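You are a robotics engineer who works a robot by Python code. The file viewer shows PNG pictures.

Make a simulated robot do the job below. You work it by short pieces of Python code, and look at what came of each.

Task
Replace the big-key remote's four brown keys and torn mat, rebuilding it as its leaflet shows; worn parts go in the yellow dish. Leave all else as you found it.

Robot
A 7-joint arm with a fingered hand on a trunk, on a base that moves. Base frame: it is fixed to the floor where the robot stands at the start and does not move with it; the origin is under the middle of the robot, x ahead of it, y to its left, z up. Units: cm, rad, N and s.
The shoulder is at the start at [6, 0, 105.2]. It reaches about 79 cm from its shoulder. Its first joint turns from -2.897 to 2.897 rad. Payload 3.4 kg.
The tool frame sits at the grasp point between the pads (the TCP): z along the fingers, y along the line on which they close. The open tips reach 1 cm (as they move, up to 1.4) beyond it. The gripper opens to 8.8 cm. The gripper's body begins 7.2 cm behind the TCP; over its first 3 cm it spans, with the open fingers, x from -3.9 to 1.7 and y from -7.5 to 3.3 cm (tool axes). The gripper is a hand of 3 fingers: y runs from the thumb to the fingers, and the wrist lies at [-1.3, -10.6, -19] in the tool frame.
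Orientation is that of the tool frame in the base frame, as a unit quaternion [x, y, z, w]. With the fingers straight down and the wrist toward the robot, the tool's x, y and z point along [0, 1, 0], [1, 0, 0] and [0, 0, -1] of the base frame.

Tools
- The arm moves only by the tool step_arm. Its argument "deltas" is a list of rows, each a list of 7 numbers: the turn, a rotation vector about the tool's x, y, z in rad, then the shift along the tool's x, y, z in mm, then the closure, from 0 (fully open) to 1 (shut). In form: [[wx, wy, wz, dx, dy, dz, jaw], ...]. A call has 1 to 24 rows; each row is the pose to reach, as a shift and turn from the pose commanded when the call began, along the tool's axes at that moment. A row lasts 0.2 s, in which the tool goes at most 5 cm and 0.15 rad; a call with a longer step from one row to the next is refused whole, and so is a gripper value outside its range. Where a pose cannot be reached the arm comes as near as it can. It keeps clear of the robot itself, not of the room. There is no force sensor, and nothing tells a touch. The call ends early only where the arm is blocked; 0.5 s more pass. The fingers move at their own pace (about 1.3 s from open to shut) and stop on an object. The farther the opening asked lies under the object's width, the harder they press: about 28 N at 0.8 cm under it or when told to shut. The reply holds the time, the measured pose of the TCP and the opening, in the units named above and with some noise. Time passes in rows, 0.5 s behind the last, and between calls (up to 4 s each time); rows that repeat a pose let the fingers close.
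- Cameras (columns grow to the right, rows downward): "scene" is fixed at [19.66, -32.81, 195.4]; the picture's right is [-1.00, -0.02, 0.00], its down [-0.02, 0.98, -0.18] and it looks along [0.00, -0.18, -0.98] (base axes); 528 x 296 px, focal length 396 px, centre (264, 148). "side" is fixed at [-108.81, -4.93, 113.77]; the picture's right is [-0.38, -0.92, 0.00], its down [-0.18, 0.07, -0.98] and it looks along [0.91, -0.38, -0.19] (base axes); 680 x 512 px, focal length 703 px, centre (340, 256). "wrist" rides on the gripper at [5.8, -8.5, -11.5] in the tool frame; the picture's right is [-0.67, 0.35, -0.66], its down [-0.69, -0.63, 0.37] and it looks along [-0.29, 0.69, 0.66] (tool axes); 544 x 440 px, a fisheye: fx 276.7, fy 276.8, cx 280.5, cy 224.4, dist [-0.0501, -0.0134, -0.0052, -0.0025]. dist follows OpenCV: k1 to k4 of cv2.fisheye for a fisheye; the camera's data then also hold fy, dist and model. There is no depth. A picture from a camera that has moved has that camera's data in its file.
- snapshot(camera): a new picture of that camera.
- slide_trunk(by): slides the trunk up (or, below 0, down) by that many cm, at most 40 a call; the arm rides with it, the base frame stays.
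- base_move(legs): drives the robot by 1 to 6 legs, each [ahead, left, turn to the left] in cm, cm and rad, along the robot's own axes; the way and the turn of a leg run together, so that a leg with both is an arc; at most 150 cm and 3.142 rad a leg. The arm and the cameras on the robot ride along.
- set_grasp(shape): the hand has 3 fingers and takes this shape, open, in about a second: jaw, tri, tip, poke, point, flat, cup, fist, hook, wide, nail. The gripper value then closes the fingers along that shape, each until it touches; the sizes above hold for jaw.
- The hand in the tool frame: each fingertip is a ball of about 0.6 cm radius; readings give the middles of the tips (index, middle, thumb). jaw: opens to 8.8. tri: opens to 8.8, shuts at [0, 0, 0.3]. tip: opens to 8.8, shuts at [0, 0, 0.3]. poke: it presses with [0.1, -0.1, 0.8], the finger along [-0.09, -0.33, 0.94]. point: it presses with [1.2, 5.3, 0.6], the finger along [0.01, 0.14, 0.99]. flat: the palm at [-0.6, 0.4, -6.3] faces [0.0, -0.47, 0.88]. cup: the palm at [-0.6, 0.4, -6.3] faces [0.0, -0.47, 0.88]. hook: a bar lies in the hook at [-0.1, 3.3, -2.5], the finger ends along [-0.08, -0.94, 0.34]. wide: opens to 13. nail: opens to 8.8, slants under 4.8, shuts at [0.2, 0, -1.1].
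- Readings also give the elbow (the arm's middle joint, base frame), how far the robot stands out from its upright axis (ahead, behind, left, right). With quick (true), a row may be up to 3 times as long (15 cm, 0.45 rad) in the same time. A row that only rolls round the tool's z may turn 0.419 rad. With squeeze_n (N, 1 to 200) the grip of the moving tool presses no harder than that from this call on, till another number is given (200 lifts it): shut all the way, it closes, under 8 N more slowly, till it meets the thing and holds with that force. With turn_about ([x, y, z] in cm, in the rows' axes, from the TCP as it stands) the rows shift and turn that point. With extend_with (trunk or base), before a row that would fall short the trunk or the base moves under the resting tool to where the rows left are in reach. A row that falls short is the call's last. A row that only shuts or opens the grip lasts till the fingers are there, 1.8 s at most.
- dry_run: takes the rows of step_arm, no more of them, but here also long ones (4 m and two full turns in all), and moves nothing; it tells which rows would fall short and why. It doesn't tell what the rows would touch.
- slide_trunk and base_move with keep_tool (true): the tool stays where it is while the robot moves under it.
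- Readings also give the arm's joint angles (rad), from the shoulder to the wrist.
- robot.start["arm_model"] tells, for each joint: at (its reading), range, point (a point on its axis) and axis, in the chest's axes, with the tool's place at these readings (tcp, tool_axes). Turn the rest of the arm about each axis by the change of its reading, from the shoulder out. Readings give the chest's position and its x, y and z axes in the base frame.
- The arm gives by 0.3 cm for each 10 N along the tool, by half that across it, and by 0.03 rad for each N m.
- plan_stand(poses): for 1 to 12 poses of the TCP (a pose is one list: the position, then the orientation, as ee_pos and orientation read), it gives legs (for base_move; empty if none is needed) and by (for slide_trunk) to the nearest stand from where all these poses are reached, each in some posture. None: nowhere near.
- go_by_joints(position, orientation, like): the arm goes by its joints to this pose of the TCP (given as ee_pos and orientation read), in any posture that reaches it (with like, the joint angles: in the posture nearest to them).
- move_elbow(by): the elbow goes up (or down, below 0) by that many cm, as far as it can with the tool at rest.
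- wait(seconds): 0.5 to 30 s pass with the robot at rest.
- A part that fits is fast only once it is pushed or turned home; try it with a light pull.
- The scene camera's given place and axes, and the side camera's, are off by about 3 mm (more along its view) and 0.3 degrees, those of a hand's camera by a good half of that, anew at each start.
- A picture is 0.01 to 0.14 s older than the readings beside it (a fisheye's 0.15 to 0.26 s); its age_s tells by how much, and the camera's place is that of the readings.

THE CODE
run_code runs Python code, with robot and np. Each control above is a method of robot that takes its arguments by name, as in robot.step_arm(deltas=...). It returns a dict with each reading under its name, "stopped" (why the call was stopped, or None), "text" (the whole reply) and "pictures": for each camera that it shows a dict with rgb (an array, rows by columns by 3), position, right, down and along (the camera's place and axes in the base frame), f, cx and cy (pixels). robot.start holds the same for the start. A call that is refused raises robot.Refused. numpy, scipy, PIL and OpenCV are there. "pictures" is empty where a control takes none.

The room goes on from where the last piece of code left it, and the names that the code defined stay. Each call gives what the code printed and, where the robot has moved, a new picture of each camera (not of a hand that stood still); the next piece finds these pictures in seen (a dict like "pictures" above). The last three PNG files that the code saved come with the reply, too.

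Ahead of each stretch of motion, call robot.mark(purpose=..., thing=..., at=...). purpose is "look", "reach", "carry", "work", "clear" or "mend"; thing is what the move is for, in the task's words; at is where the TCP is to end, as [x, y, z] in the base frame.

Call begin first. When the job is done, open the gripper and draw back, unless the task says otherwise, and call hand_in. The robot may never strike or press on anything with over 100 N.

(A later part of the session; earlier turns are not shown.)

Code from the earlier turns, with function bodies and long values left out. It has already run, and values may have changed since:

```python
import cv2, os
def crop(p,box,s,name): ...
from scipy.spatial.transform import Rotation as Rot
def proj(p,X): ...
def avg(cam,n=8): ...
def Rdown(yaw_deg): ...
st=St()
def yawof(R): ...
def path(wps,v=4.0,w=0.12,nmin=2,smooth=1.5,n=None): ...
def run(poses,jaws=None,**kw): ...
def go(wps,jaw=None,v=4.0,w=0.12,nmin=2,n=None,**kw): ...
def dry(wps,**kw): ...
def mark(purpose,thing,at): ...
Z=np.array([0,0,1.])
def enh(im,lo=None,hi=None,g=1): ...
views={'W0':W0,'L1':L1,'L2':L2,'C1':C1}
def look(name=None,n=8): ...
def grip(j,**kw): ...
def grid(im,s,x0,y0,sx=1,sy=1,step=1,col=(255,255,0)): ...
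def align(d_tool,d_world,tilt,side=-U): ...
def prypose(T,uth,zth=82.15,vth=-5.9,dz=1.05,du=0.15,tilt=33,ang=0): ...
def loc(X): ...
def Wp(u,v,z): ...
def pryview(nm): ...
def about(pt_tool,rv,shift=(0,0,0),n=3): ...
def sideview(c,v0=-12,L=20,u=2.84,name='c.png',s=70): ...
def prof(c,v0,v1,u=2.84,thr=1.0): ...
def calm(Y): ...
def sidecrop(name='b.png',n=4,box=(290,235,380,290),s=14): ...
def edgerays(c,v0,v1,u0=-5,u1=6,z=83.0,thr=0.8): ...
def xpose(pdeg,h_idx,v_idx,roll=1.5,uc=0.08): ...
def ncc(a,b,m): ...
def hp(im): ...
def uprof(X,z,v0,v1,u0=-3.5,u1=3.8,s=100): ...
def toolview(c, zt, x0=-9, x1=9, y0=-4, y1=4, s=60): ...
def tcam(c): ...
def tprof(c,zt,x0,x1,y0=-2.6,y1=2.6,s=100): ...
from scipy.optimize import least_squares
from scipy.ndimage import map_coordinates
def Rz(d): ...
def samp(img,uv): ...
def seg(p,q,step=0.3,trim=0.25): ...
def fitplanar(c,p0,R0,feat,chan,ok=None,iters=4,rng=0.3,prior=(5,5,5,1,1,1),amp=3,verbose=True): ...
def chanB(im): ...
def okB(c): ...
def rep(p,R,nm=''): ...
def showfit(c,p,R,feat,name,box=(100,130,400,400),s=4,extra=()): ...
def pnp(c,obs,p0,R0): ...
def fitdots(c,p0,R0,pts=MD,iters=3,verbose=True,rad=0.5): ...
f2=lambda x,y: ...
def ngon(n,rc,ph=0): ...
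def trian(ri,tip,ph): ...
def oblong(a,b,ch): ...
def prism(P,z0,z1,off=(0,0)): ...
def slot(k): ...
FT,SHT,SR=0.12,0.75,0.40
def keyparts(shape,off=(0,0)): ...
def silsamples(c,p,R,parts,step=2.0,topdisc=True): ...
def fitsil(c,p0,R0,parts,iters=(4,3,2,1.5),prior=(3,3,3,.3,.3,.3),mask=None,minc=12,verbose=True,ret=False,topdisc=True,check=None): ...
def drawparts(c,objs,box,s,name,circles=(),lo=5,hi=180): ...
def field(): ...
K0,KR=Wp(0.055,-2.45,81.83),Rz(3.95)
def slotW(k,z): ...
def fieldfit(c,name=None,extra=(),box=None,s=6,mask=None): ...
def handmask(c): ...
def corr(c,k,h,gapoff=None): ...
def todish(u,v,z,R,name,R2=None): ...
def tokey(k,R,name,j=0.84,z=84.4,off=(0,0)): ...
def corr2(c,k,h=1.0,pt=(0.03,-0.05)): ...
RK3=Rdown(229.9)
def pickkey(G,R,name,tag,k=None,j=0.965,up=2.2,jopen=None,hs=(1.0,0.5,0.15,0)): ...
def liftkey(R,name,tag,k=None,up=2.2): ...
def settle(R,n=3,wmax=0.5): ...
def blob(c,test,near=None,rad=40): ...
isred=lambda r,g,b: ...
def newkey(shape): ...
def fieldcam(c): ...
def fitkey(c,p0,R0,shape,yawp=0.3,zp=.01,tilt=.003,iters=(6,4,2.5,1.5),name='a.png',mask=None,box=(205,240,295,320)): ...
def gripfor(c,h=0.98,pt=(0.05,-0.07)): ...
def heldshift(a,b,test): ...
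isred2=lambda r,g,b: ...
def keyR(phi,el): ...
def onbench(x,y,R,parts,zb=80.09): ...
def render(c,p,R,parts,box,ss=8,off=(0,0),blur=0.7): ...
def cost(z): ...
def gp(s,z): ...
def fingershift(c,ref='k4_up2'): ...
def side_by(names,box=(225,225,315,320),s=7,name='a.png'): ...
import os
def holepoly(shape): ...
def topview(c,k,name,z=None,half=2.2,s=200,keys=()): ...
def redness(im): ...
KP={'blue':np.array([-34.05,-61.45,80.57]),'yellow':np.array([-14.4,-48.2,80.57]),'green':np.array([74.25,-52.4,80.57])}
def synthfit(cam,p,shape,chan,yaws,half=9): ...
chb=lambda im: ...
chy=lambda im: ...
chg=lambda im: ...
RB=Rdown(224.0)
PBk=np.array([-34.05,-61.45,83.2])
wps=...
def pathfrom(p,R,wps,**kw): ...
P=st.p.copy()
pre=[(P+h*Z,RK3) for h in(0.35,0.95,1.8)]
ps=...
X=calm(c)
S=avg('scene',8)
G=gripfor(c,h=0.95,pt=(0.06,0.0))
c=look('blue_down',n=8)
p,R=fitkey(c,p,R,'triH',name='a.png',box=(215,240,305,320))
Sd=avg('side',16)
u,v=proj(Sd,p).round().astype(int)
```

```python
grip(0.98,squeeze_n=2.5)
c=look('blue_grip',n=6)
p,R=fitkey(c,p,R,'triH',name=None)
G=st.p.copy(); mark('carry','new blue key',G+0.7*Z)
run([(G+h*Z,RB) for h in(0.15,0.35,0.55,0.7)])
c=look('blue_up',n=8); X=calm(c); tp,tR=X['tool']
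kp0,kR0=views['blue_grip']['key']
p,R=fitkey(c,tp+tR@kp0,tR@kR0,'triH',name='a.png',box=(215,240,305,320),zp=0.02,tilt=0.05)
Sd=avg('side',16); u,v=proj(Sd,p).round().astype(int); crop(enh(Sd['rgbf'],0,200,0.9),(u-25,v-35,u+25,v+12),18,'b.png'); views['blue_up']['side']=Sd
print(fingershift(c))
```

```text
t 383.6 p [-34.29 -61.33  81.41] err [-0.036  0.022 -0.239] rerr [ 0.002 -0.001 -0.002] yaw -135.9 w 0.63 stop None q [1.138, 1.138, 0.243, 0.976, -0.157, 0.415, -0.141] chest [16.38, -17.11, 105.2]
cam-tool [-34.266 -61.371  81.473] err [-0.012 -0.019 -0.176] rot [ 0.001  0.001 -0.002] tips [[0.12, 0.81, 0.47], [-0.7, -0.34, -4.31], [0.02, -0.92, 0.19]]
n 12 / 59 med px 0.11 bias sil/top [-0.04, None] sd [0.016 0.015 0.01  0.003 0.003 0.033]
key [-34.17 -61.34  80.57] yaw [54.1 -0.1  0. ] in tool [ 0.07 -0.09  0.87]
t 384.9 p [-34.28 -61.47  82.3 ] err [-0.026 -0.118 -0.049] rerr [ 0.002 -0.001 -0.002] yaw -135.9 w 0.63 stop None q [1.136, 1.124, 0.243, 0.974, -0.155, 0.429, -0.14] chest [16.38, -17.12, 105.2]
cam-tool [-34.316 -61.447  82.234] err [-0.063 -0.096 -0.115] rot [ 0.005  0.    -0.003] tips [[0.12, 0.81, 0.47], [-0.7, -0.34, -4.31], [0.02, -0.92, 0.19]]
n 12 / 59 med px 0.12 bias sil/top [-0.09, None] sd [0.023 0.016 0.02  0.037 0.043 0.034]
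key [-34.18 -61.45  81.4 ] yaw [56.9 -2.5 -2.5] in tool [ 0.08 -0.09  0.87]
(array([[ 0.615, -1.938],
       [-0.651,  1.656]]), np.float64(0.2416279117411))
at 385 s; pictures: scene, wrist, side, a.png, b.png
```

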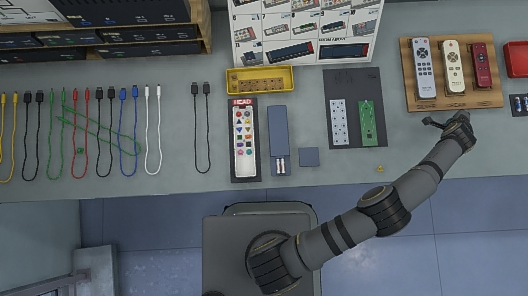

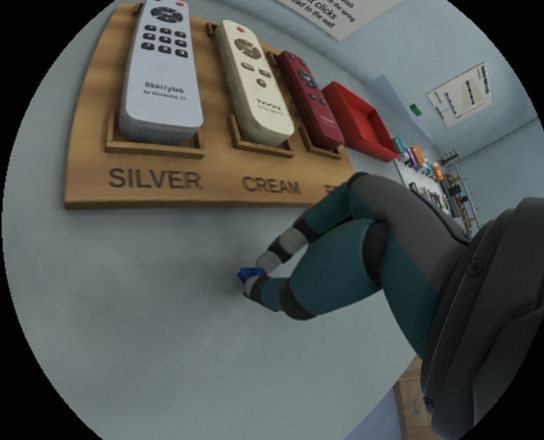

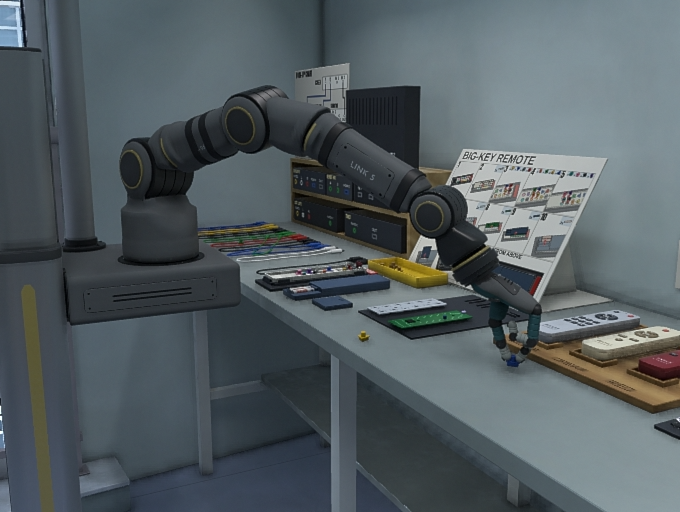

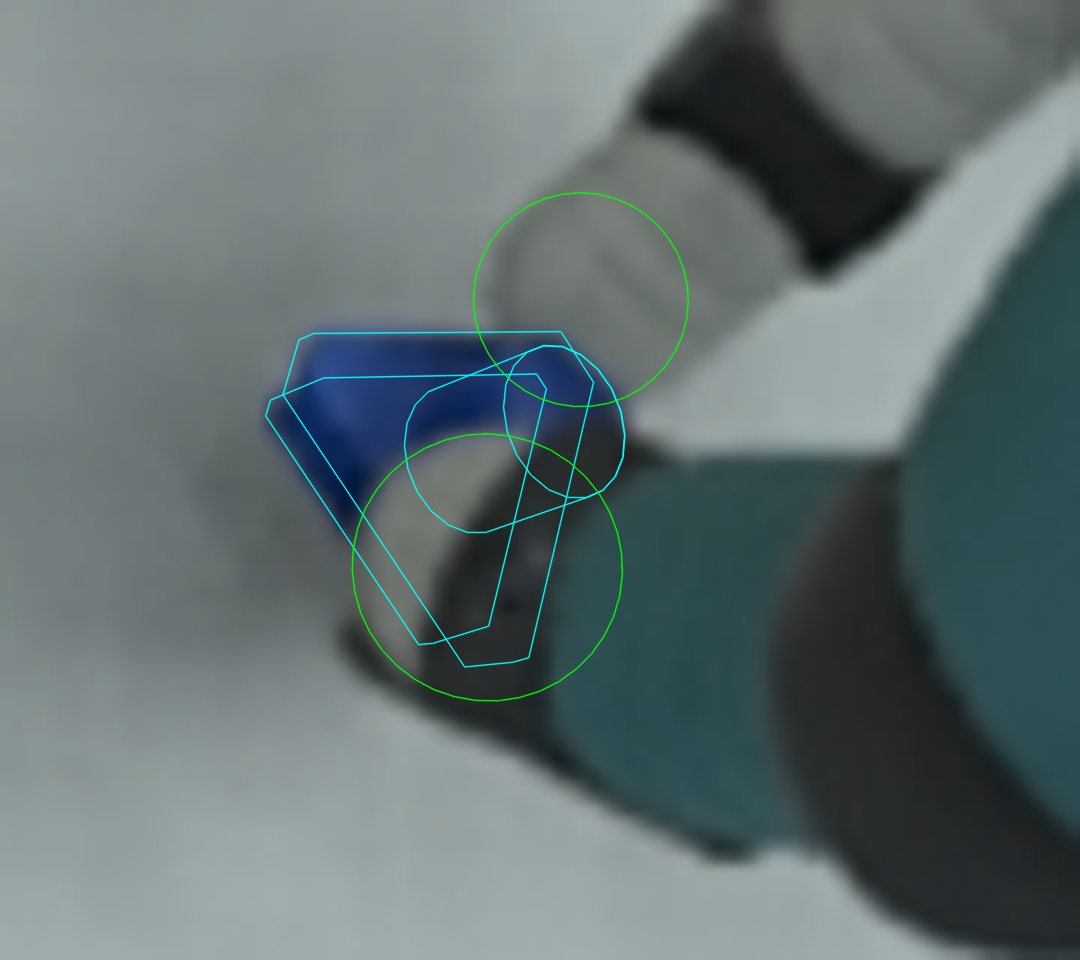

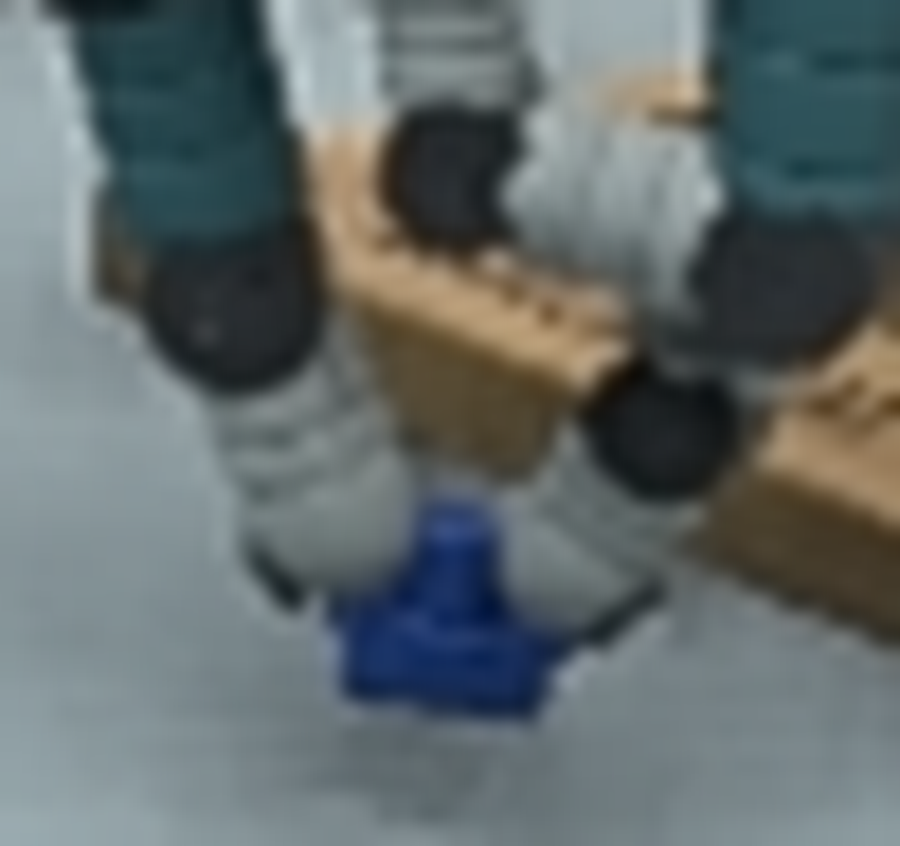

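```python
from scipy.ndimage import spline_filter
def fitmulti(cams,p0,R0,parts,iters=(3,2,1.5),prior=(.3,.3,.3,.2,.2,.2),minc=10,test=None):
    """cams: list of (camera, mask, weight)"""
    p=np.array(p0,float);R=R0.copy()
    chs=[[spline_filter(cv2.GaussianBlur(c['rgbf'][...,k],(0,0),0.4)) for k in range(3)] for c,_,_ in cams]
    for rr in iters:
        obs=[]
        for (c,mask,wc),ch in zip(cams,chs):
            S=silsamples(c,p,R,parts,step=1.0,topdisc=False); t=np.arange(-rr-1,rr+1.001,0.1)
            Xs=np.array([s[0] for s in S]); N=np.array([s[1] for s in S]); q=proj(c,p+Xs@R.T); uv=q[:,None]+t[None,:,None]*N[:,None]
            g=np.stack([map_coordinates(k,[uv[...,1],uv[...,0]],order=3,prefilter=False,mode='nearest') for k in ch],-1)
            sc=np.linalg.norm(g[:,20:]-g[:,:-20],axis=-1); k=sc.argmax(1); good=(sc.max(1)>minc)&(k>0)&(k<sc.shape[1]-1)
            if mask is not None: good&=~mask[q[:,1].round().astype(int),q[:,0].round().astype(int)]
            tgt=uv[np.arange(len(S)),k+10]; w=wc*np.sqrt(np.array([s[3] for s in S]))
            obs.append((c,Xs[good],N[good],tgt[good],w[good]))
        def res(z):
            Rn=R@Rot.from_rotvec(z[3:]).as_matrix(); pn=p+z[:3]
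            return np.r_[np.concatenate([w*((proj(c,pn+Xs@Rn.T)-tgt)*N).sum(1)/0.3 for c,Xs,N,tgt,w in obs]),(pn-p0)/np.array(prior[:3]),Rot.from_matrix(R0.T@Rn).as_rotvec()/np.array(prior[3:])]
        wt=np.ones(len(res(np.zeros(6)))); z=np.zeros(6)
        for _ in range(4):
            so=least_squares(lambda z:res(z)*wt,z,x_scale=[1,1,1,.1,.1,.1]); z=so.x; e=res(z); wt[:-6]=1/np.sqrt(1+(e[:-6]/1.5)**2)
        p=p+z[:3]; R=R@Rot.from_rotvec(z[3:]).as_matrix()
    print('n',[len(o[1]) for o in obs],'med',round(np.median(np.abs(e[:-6]))*.3,2),'sd',np.sqrt(np.diag(np.linalg.inv(so.jac.T@so.jac))).round(3))
    return p,R
def sidemask(Sd,c):
    X=calm(c); tp,tR=X['tool']; m=np.zeros(Sd['rgb'].shape[:2],np.uint8)
    for tip,sg in((c['tips'][0],1),(c['tips'][2],-1)):
        for a in np.linspace(0,1,5):
            B=tp+tR@(tip+a*np.array([0,sg*1.1,-1.7])); q=proj(Sd,B); cv2.circle(m,tuple((q*16).round().astype(int).tolist()),int(16*(0.62*703/np.linalg.norm(B-Sd['position'])+1.0)),1,-1,cv2.LINE_8,4)
    return m>0
def sidecal(c,shape):
    """side camera shifted so that the key on the bench lands where the wrist picture puts it"""
    X=calm(c); tp,tR=X['tool']; p=tp+tR@c['key'][0]; R=tR@c['key'][1]; Sd=c['side']
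    ps,Rs=fitmulti([(Sd,sidemask(Sd,c),1)],p,R,newkey(shape),prior=(.5,.5,.5,.002,.002,.002),iters=(4,3,2,1.5))
    d=ps-p; a=(p-Sd['position'])/np.linalg.norm(p-Sd['position']); d=d-a*(d@a); print('side offset',d.round(2)); return d
def jointkey(c,d,shape,name='a.png'):
    X=calm(c); tp,tR=X['tool']; p=tp+tR@c['key'][0]; R=tR@c['key'][1]; Sd=dict(c['side']); Sd['position']=Sd['position']-d
    p,R=fitmulti([(X,handmask(c),1),(Sd,sidemask(Sd,c),1)],p,R,newkey(shape),prior=(.08,.08,.08,.2,.2,.2))
    c['key']=((p-tp)@tR,tR.T@R); print('key in tool',c['key'][0].round(2),'ZXY',Rot.from_matrix(R).as_euler('ZXY',degrees=True).round(1),'axis in tool',(tR.T@R[:,2]).round(3))
    u,v=proj(Sd,p).round().astype(int)
    drawparts(Sd,[(p,R,newkey(shape),(0,255,255))],(u-15,v-15,u+15,v+10),24,'b.png'); drawparts(X,[(p,R,newkey(shape),(0,255,255))],(225,250,285,305),14,name)
    return p,R
dS=sidecal(views['blue_down'],'triH')
p,R=jointkey(views['blue_up'],dS,'triH')
```

```text
n [30] med 0.08 sd [0.348 0.264 0.155 0.002 0.002 0.002]
side offset [ 0.06 -0.    0.13]
n [24, 17] med 0.1 sd [0.014 0.01  0.012 0.028 0.029 0.021]
key in tool [ 0.06 -0.07  0.91] ZXY [56.5 -6.4 -4.8] axis in tool [-0.091  0.1   -0.991]
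at 385 s; pictures: b.png, a.png
```

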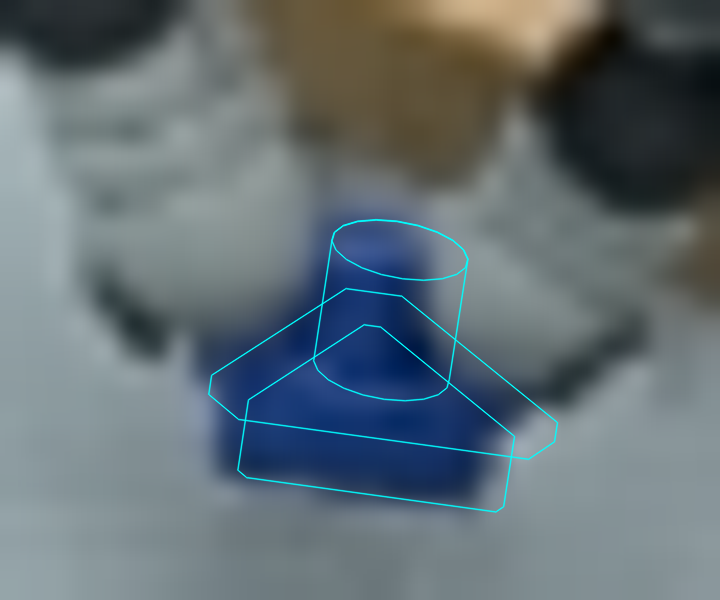

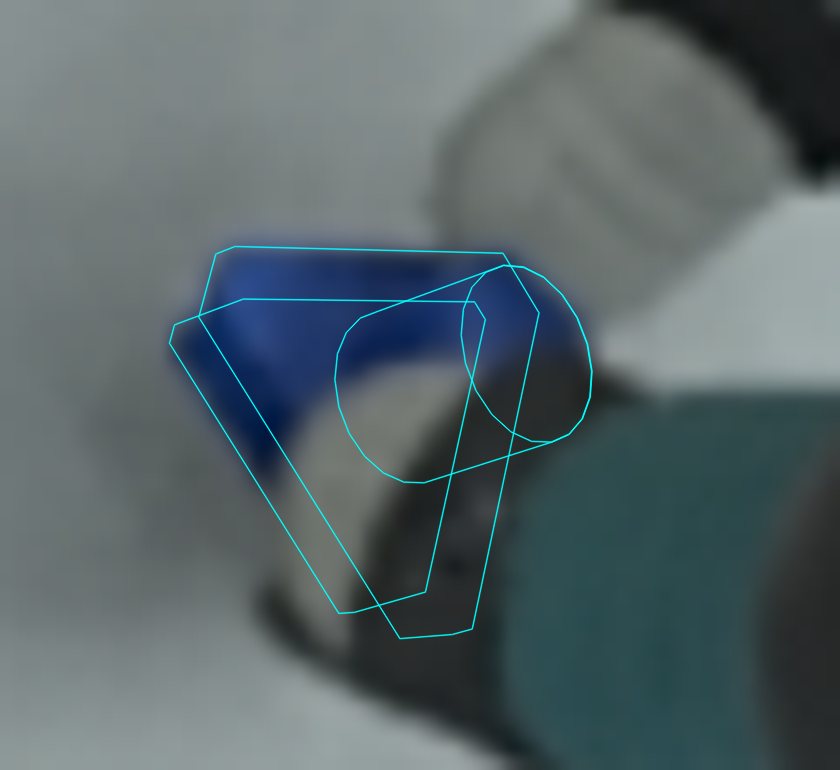

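```python
def jointkey(c,shape,k0=None,name='a.png',n=3,tilt=.1):
    X=calm(c); tp,tR=X['tool']; k0=k0 or c['key']; p0=tp+tR@k0[0]; R0=tR@k0[1]; p,R=p0,R0; Sd=dict(c['side']); m=sidemask(Sd,c)
    for i in range(n):
        ps,Rs=fitmulti([(Sd,m,1)],p,R,newkey(shape),prior=(.5,.5,.5,.002,.002,.002),iters=(3,2,1.5) if i==0 else (1.5,))
        d=ps-p; a=(p-Sd['position'])/np.linalg.norm(p-Sd['position']); d=d-a*(d@a); Sd['position']=Sd['position']-d
        p,R=fitmulti([(X,handmask(c),1),(Sd,m,1)],p,R,newkey(shape),prior=(.03,.03,.01,tilt,tilt,.2),iters=(2,1.5))
        print('d',d.round(2),'key in tool',((p-tp)@tR).round(2),'ZXY',Rot.from_matrix(R).as_euler('ZXY',degrees=True).round(1),'axis in tool',(tR.T@R[:,2]).round(3))
    c['key']=((p-tp)@tR,tR.T@R)
    u,v=proj(Sd,p).round().astype(int)
    drawparts(Sd,[(p,R,newkey(shape),(0,255,255))],(u-15,v-15,u+15,v+10),24,'b.png'); drawparts(X,[(p,R,newkey(shape),(0,255,255))],(225,250,285,305),14,name)
    return p,R
p,R=jointkey(views['blue_up'],'triH',k0=views['blue_grip']['key'])
```

```text
n [21] med 0.15 sd [0.365 0.278 0.161 0.002 0.002 0.002]
n [23, 18] med 0.09 sd [0.012 0.009 0.008 0.028 0.027 0.019]
d [0.12 0.12 0.06] key in tool [ 0.08 -0.09  0.86] ZXY [57.5 -4.7 -4.6] axis in tool [-0.061  0.091 -0.994]
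n [19] med 0.17 sd [0.367 0.279 0.163 0.002 0.002 0.002]
n [23, 18] med 0.11 sd [0.013 0.009 0.008 0.027 0.027 0.019]
d [0.01 0.01 0.  ] key in tool [ 0.08 -0.09  0.86] ZXY [57.5 -5.2 -5. ] axis in tool [-0.067  0.101 -0.993]
n [18] med 0.12 sd [0.368 0.279 0.163 0.002 0.002 0.002]
n [24, 17] med 0.1 sd [0.011 0.009 0.008 0.025 0.025 0.019]
d [0. 0. 0.] key in tool [ 0.08 -0.09  0.86] ZXY [57.5 -5.3 -5. ] axis in tool [-0.069  0.101 -0.993]
at 385 s; pictures: b.png, a.png
```

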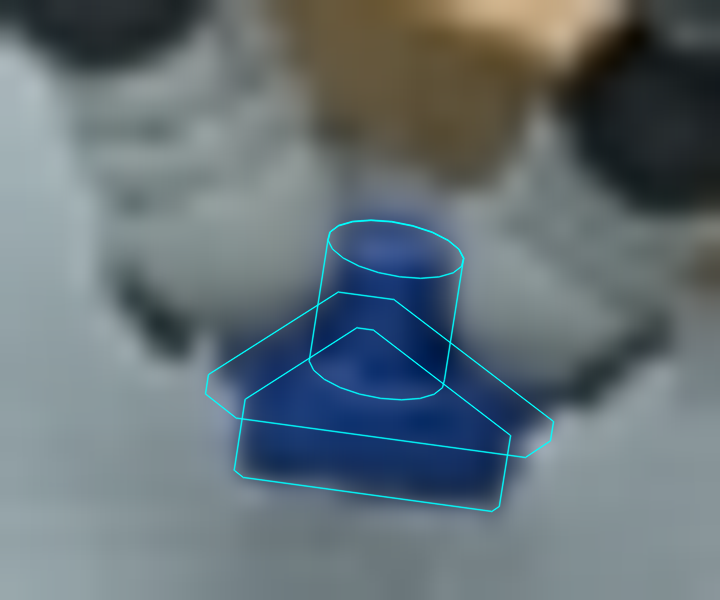

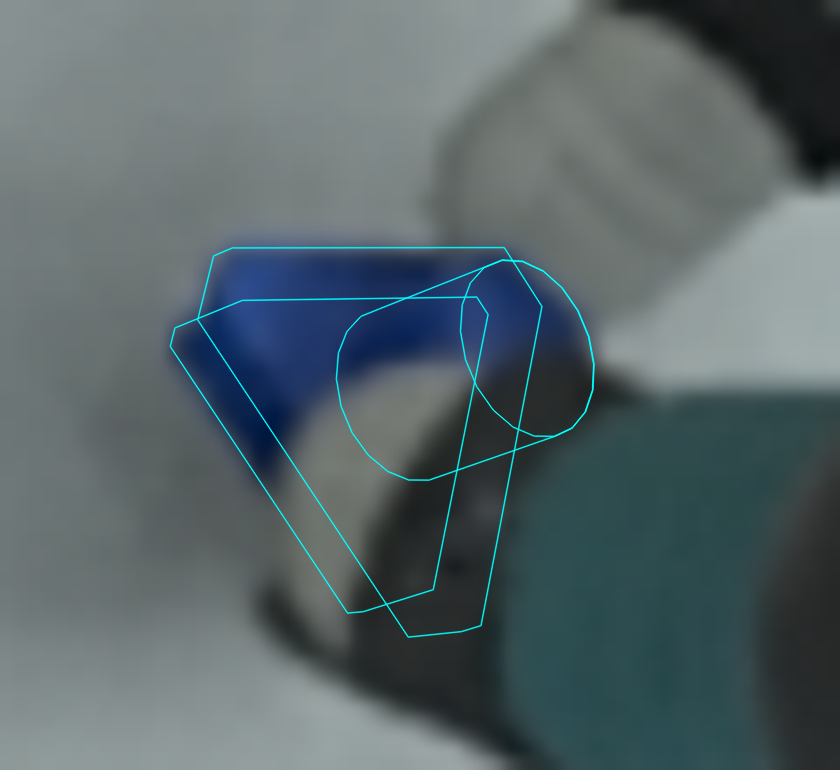

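```python
def toolfor(kR,sym,yaw0,part=0.75):
    a=kR[:,2]; t=np.array([0,0,-1.]); ax=np.cross(a,t); ang=np.arcsin(np.linalg.norm(ax)); ax/=max(np.linalg.norm(ax),1e-9)
    k2=Rot.from_rotvec(ax*ang*(1-part)).as_matrix()@kR
    Rs=[KR@Rz(sym*m)@k2.T for m in range(360//sym)]
    return min(Rs,key=lambda R:Rot.from_matrix(R.T@Rdown(yaw0)).magnitude())
def cmdfor(k,h,R,kp,ref):
    c=views[ref]; K=c['cmd'][0]-KR@c['Tf'][0]
    return K+KR@np.r_[slot(k),h]-R@kp
kp,kR=views['blue_up']['key']
RI=toolfor(kR,120,293); print(yawof(RI),RI[:,2])
T=cmdfor((1,1),1.3,RI,kp,'k3_grip'); print(T)
P=st.p.copy()
wps=[(P+np.array([0.8,0,1.6]),RB),(P+np.array([6,-0.2,3.4]),RB),(np.array([-3,-62.0,86.6]),Rdown(255)),(T+np.array([-5,-0.3,2.6]),RI),(T+np.array([-0.6,0,1.7]),RI),(T,RI)]
r=dry(wps,v=3.2); ps=path(wps,v=3.2); print(len(ps)); print(np.round([p for p,_ in ps],1)[[0,1,2,3,-5,-4,-3,-2,-1]])
```

```text
-69.50380684104154 [-0.022 -0.089 -0.996]
[ 27.218 -61.556  84.03 ]
23 every row is in reach
fingertips at the last pose, as now bent (base frame): [[27.5, -62.3, 83.6], [26.5, -61.2, 88.2], [26.8, -60.8, 83.7]]
23
[[-33.8 -61.4  83.4]
 [-32.2 -61.4  84.7]
 [-29.1 -61.5  85.6]
 [-26.2 -61.6  85.9]
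 [ 19.1 -61.9  86.6]
 [ 22.1 -61.9  86.6]
 [ 25.4 -61.6  86.2]
 [ 26.9 -61.6  85.2]
 [ 27.2 -61.6  84. ]]
at 385 s; pictures: scene, wrist, side
```

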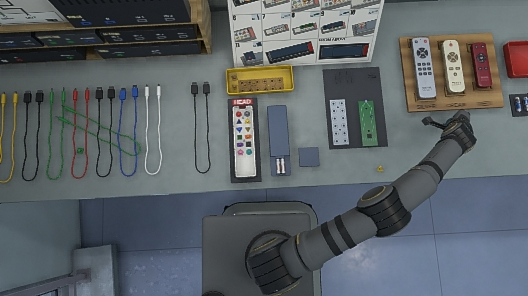

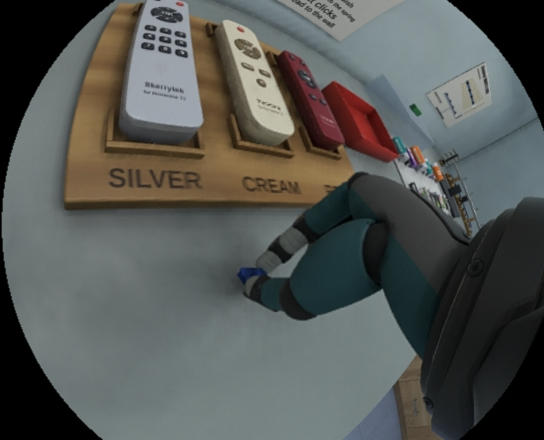

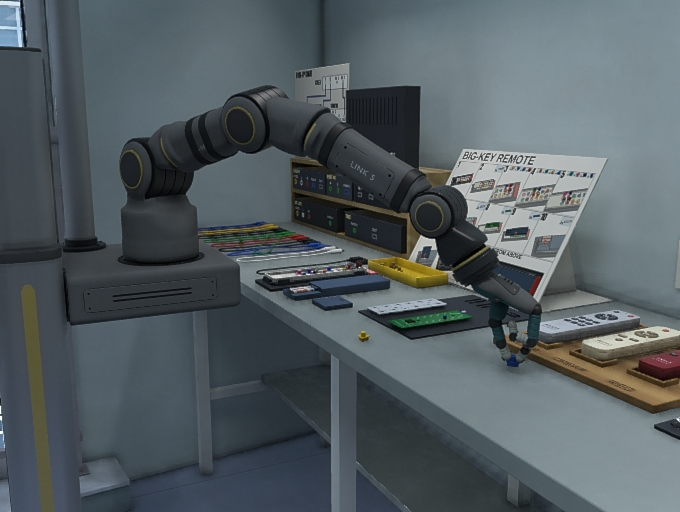

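```python
mark('carry','new blue key',T-1.25*Z)
ps=ps[:-1]+[(T+np.array([-0.05,0,0.35]),RI),(T,RI)]
run(ps)
c=look('blue_over',n=8); X=calm(c); tp,tR=X['tool']
isblue=lambda r,g,b:(b>1.6*r)&(b>1.25*g)&(b>35)
fieldfit(c,'a.png',extra=[(tp+tR@kp,tR@kR,newkey('triH'),(0,255,255))],box=(190,220,330,350),s=8)
def keyinfield(c,kp,kR,k):
    T,Rt=c['Tf']; q=T+Rt@kp; Rk=Rt@kR; b=q+Rk@np.array([0,0,-0.56])
    print('flange top',(q-np.r_[slot(k),0]).round(2),'cap bottom',(b-np.r_[slot(k),-FT]).round(2),'ZXY',Rot.from_matrix(Rk).as_euler('ZXY',degrees=True).round(1)); return q,Rk
keyinfield(c,kp,kR,(1,1))
side_by(['blue_up','blue_over'],box=(225,245,285,305),s=11,name='b.png'); os.remove('tmp.png')
```

```text
t 390.2 p [ 27.24 -61.68  83.99] err [ 0.022 -0.124 -0.04 ] rerr [-0.002 -0.003 -0.003] yaw -69.4 w 0.63 stop None q [0.283, 0.365, 0.466, 2.37, 0.201, -0.284, -0.452] chest [16.48, -17.07, 105.16]
cam-tool [ 27.068 -61.692  84.017] err [-0.15  -0.136 -0.013] rot [-0.001 -0.001 -0.003] tips [[0.09, 0.8, 0.29], [-0.7, -0.34, -4.31], [0.02, -0.92, 0.19]]
n 399 / 569 med px 0.3 bias sil/top [-0.0, 0.1] sd [0.003 0.003 0.007 0.001 0.002 0.001]
field-K0 [-0.2  -0.03  0.02] | TCP in field [ 1.39 -3.61  2.17] yaw 286.35 | tips [[1.69, -4.38, 1.94], [1.15, -2.75, 1.9]]
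flange top [ 0.16 -0.12  1.3 ] cap bottom [ 0.17 -0.11  0.86] ZXY [119.8  -1.1  -0.9]
at 390 s; pictures: scene, wrist, side, a.png, b.png
```

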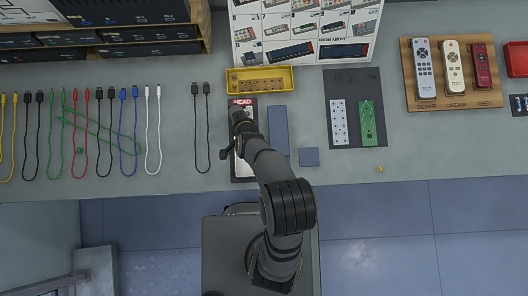

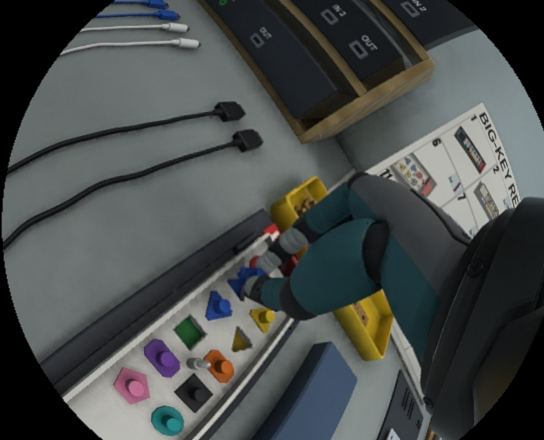

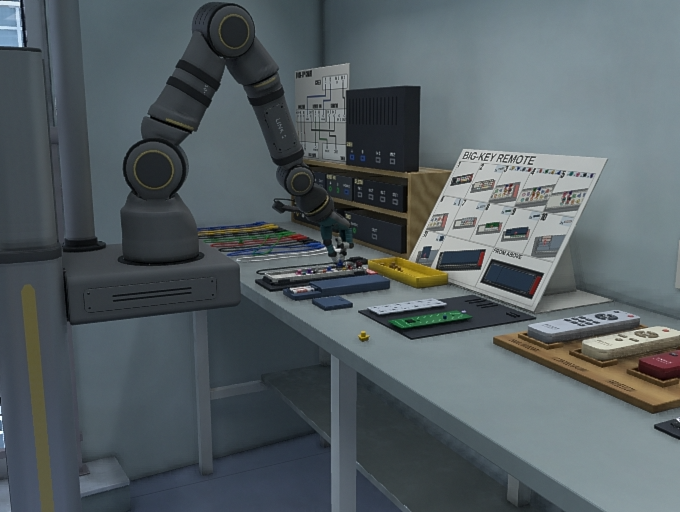

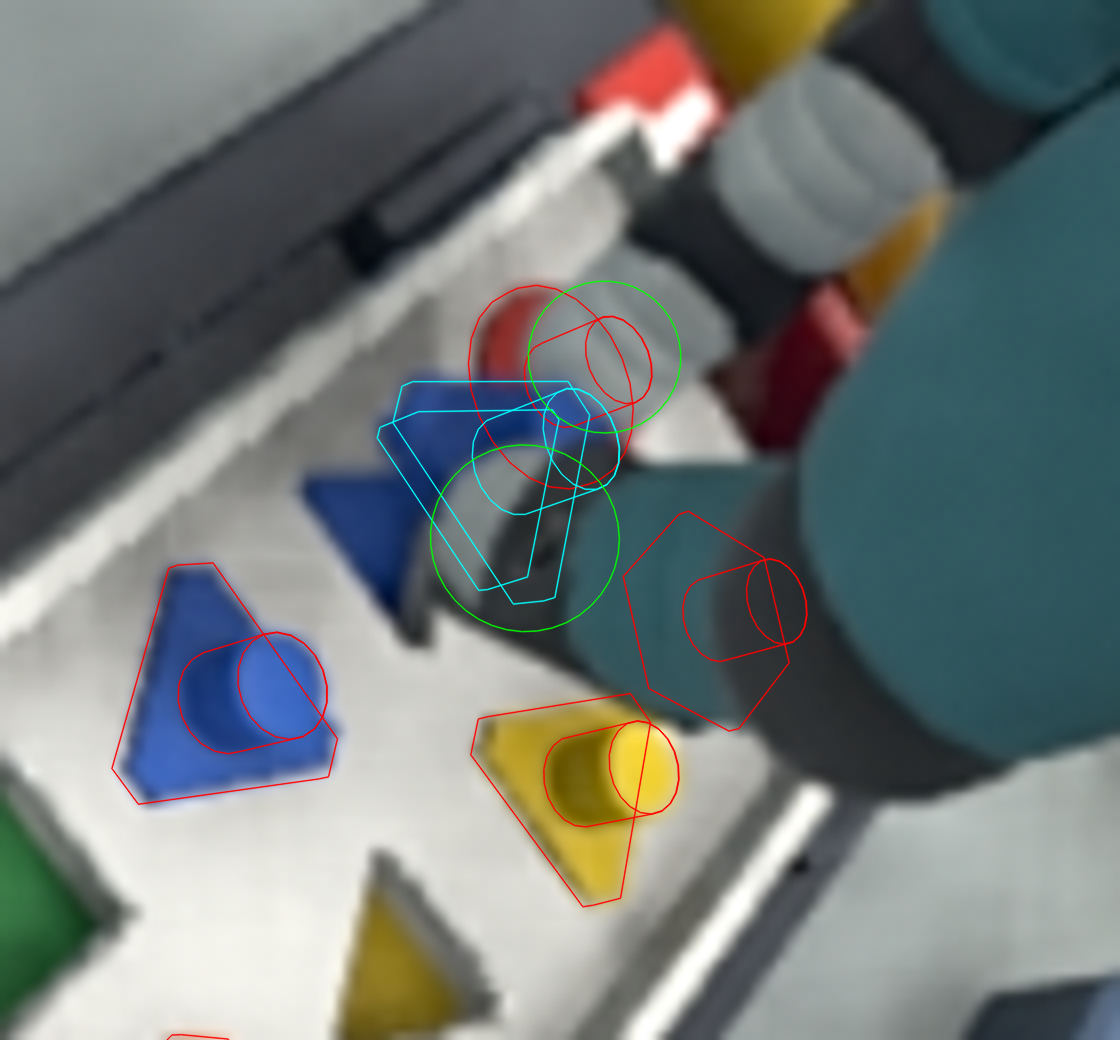

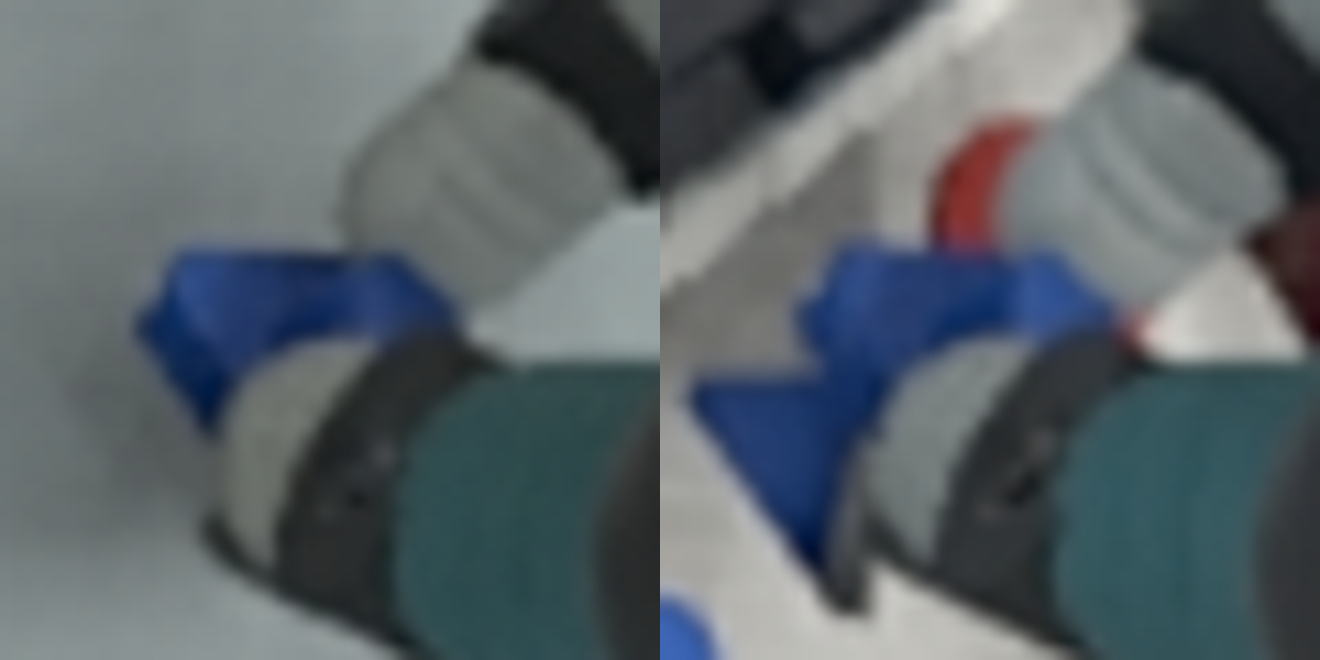

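```python
P0=st.p.copy(); d=np.array([-0.17,0.11,0])
run([(P0+KR@(d*a+np.array([0,0,-h])),RI) for a,h in((0.7,0.15),(1,0.38),(1,0.56),(1,0.62))])
c=look('blue_over2',n=8); X=calm(c); tp,tR=X['tool']
fieldfit(c,'a.png',extra=[(tp+tR@kp,tR@kR,newkey('triH'),(0,255,255))],box=(205,240,305,340),s=10)
q,Rk=keyinfield(c,kp,kR,(1,1))
topview(c,(1,1.3),'b.png',half=2.6,s=170);
```

```text
t 392.1 p [ 26.93 -61.39  83.37] err [-0.111  0.068 -0.04 ] rerr [-0.001  0.001 -0.002] yaw -69.4 w 0.63 stop None q [0.293, 0.384, 0.469, 2.375, 0.182, -0.305, -0.449] chest [16.48, -17.08, 105.16]
cam-tool [ 26.94  -61.507  83.324] err [-0.1   -0.049 -0.086] rot [-0.003 -0.001 -0.001] tips [[0.09, 0.8, 0.29], [-0.7, -0.34, -4.31], [0.02, -0.92, 0.19]]
n 403 / 584 med px 0.29 bias sil/top [-0.1, 0.0] sd [0.003 0.003 0.006 0.001 0.002 0.001]
field-K0 [-0.17  0.04 -0.04] | TCP in field [ 1.16 -3.42  1.57] yaw 286.38 | tips [[1.46, -4.19, 1.35], [0.91, -2.56, 1.31]]
flange top [-0.07  0.07  0.71] cap bottom [-0.06  0.08  0.27] ZXY [119.8  -1.   -0.9]
at 392 s; pictures: scene, wrist, side, a.png, b.png
```

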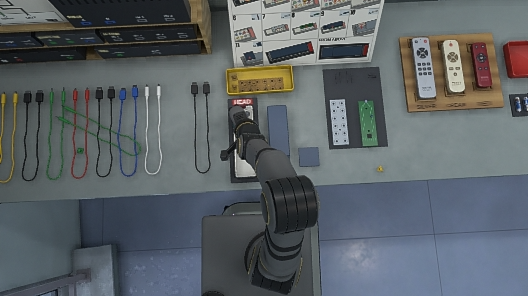

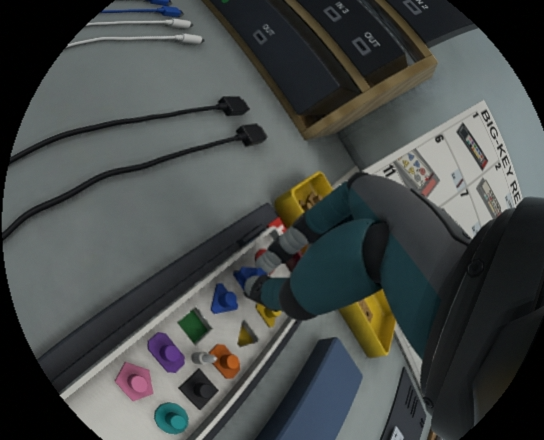

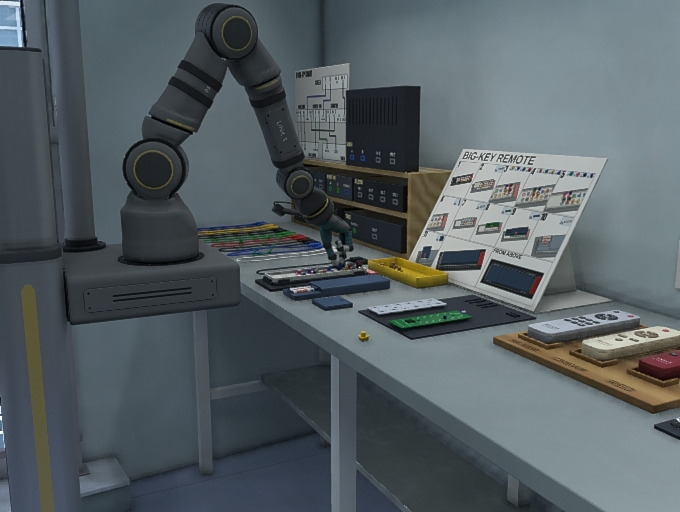

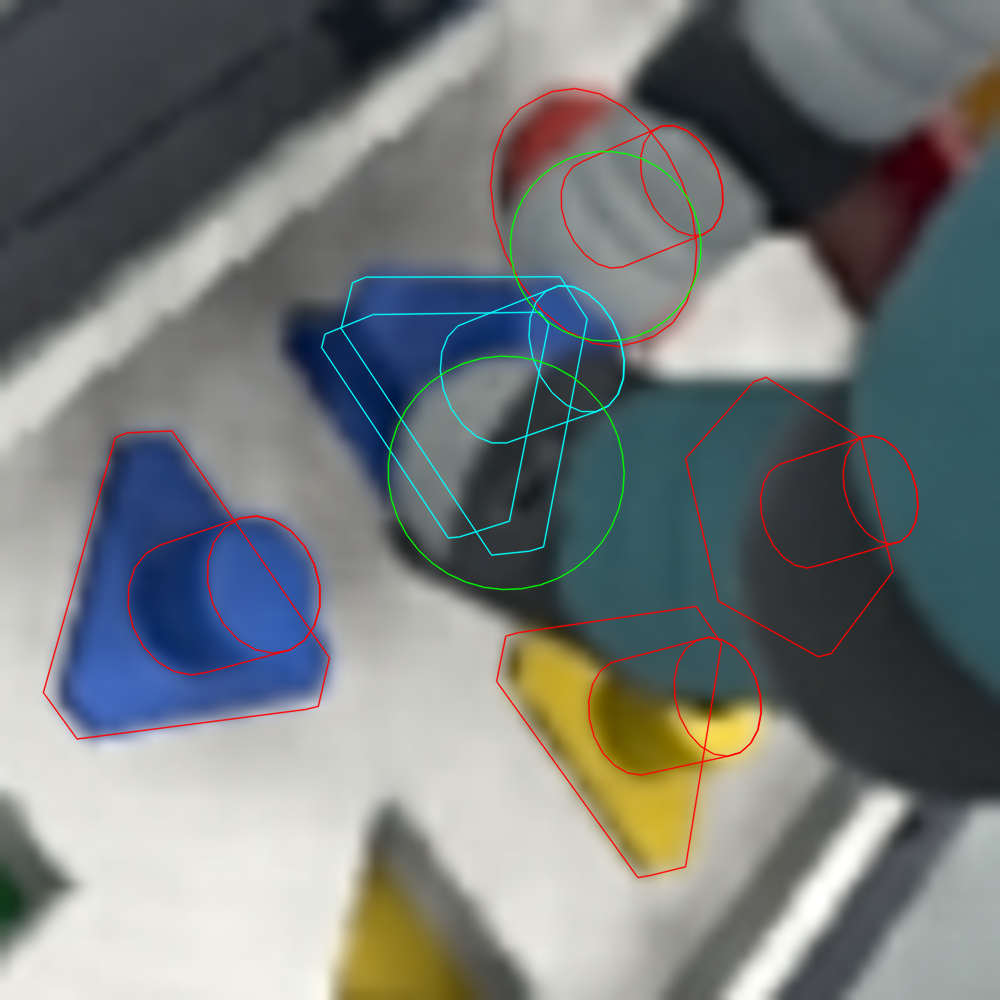

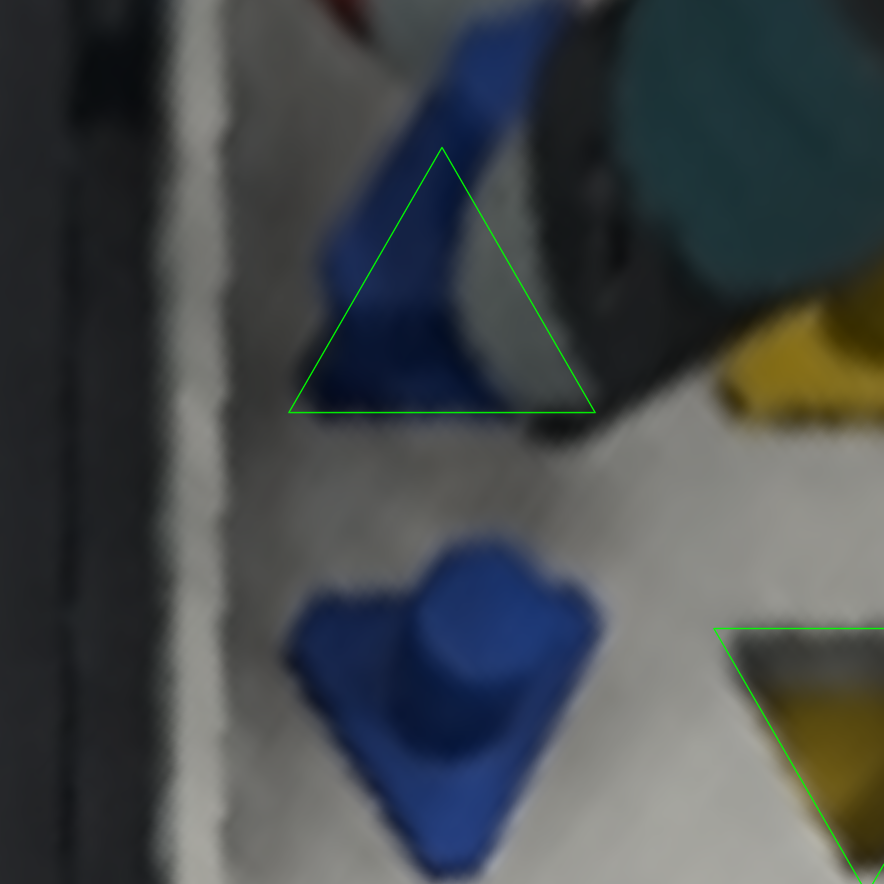

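```python
P0=st.p.copy(); d=np.array([0.04,-0.05,0])
run([(P0+KR@(d*a+np.array([0,0,-h])),RI) for a,h in((1,0.1),(1,0.25),(1,0.4),(1,0.52),(1,0.58))])
c=look('blue_in',n=8); X=calm(c); tp,tR=X['tool']
fieldfit(c,None); p,R=c['fieldpose']
q,Rk=keyinfield(c,kp,kR,(1,1))
drawparts(X,[(p,R,field(),(255,0,0)),(p+R@np.r_[slot((1,1)),0],R,keyparts('triH'),(0,255,255))],(205,240,305,340),10,'a.png')
side_by(['blue_over2','blue_in'],box=(225,245,285,305),s=11,name='b.png'); os.remove('tmp.png')
```

```text
t 393.5 p [ 26.91 -61.56  82.75] err [-0.174 -0.055 -0.08 ] rerr [-0.001  0.001 -0.002] yaw -69.4 w 0.65 stop None q [0.284, 0.412, 0.461, 2.374, 0.182, -0.328, -0.454] chest [16.48, -17.07, 105.16]
cam-tool [ 26.896 -61.659  82.8  ] err [-0.188 -0.154 -0.029] rot [-0.     0.    -0.003] tips [[0.09, 0.8, 0.29], [-0.7, -0.34, -4.31], [0.02, -0.92, 0.19]]
n 389 / 598 med px 0.3 bias sil/top [-0.01, 0.09] sd [0.003 0.003 0.007 0.001 0.002 0.001]
field-K0 [-0.26 -0.1   0.06] | TCP in field [ 1.22 -3.45  0.91] yaw 286.51 | tips [[1.53, -4.22, 0.68], [0.98, -2.58, 0.64]]
flange top [-0.    0.04  0.04] cap bottom [ 0.    0.05 -0.4 ] ZXY [119.9  -1.1  -0.9]
at 394 s; pictures: scene, wrist, side, a.png, b.png
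```

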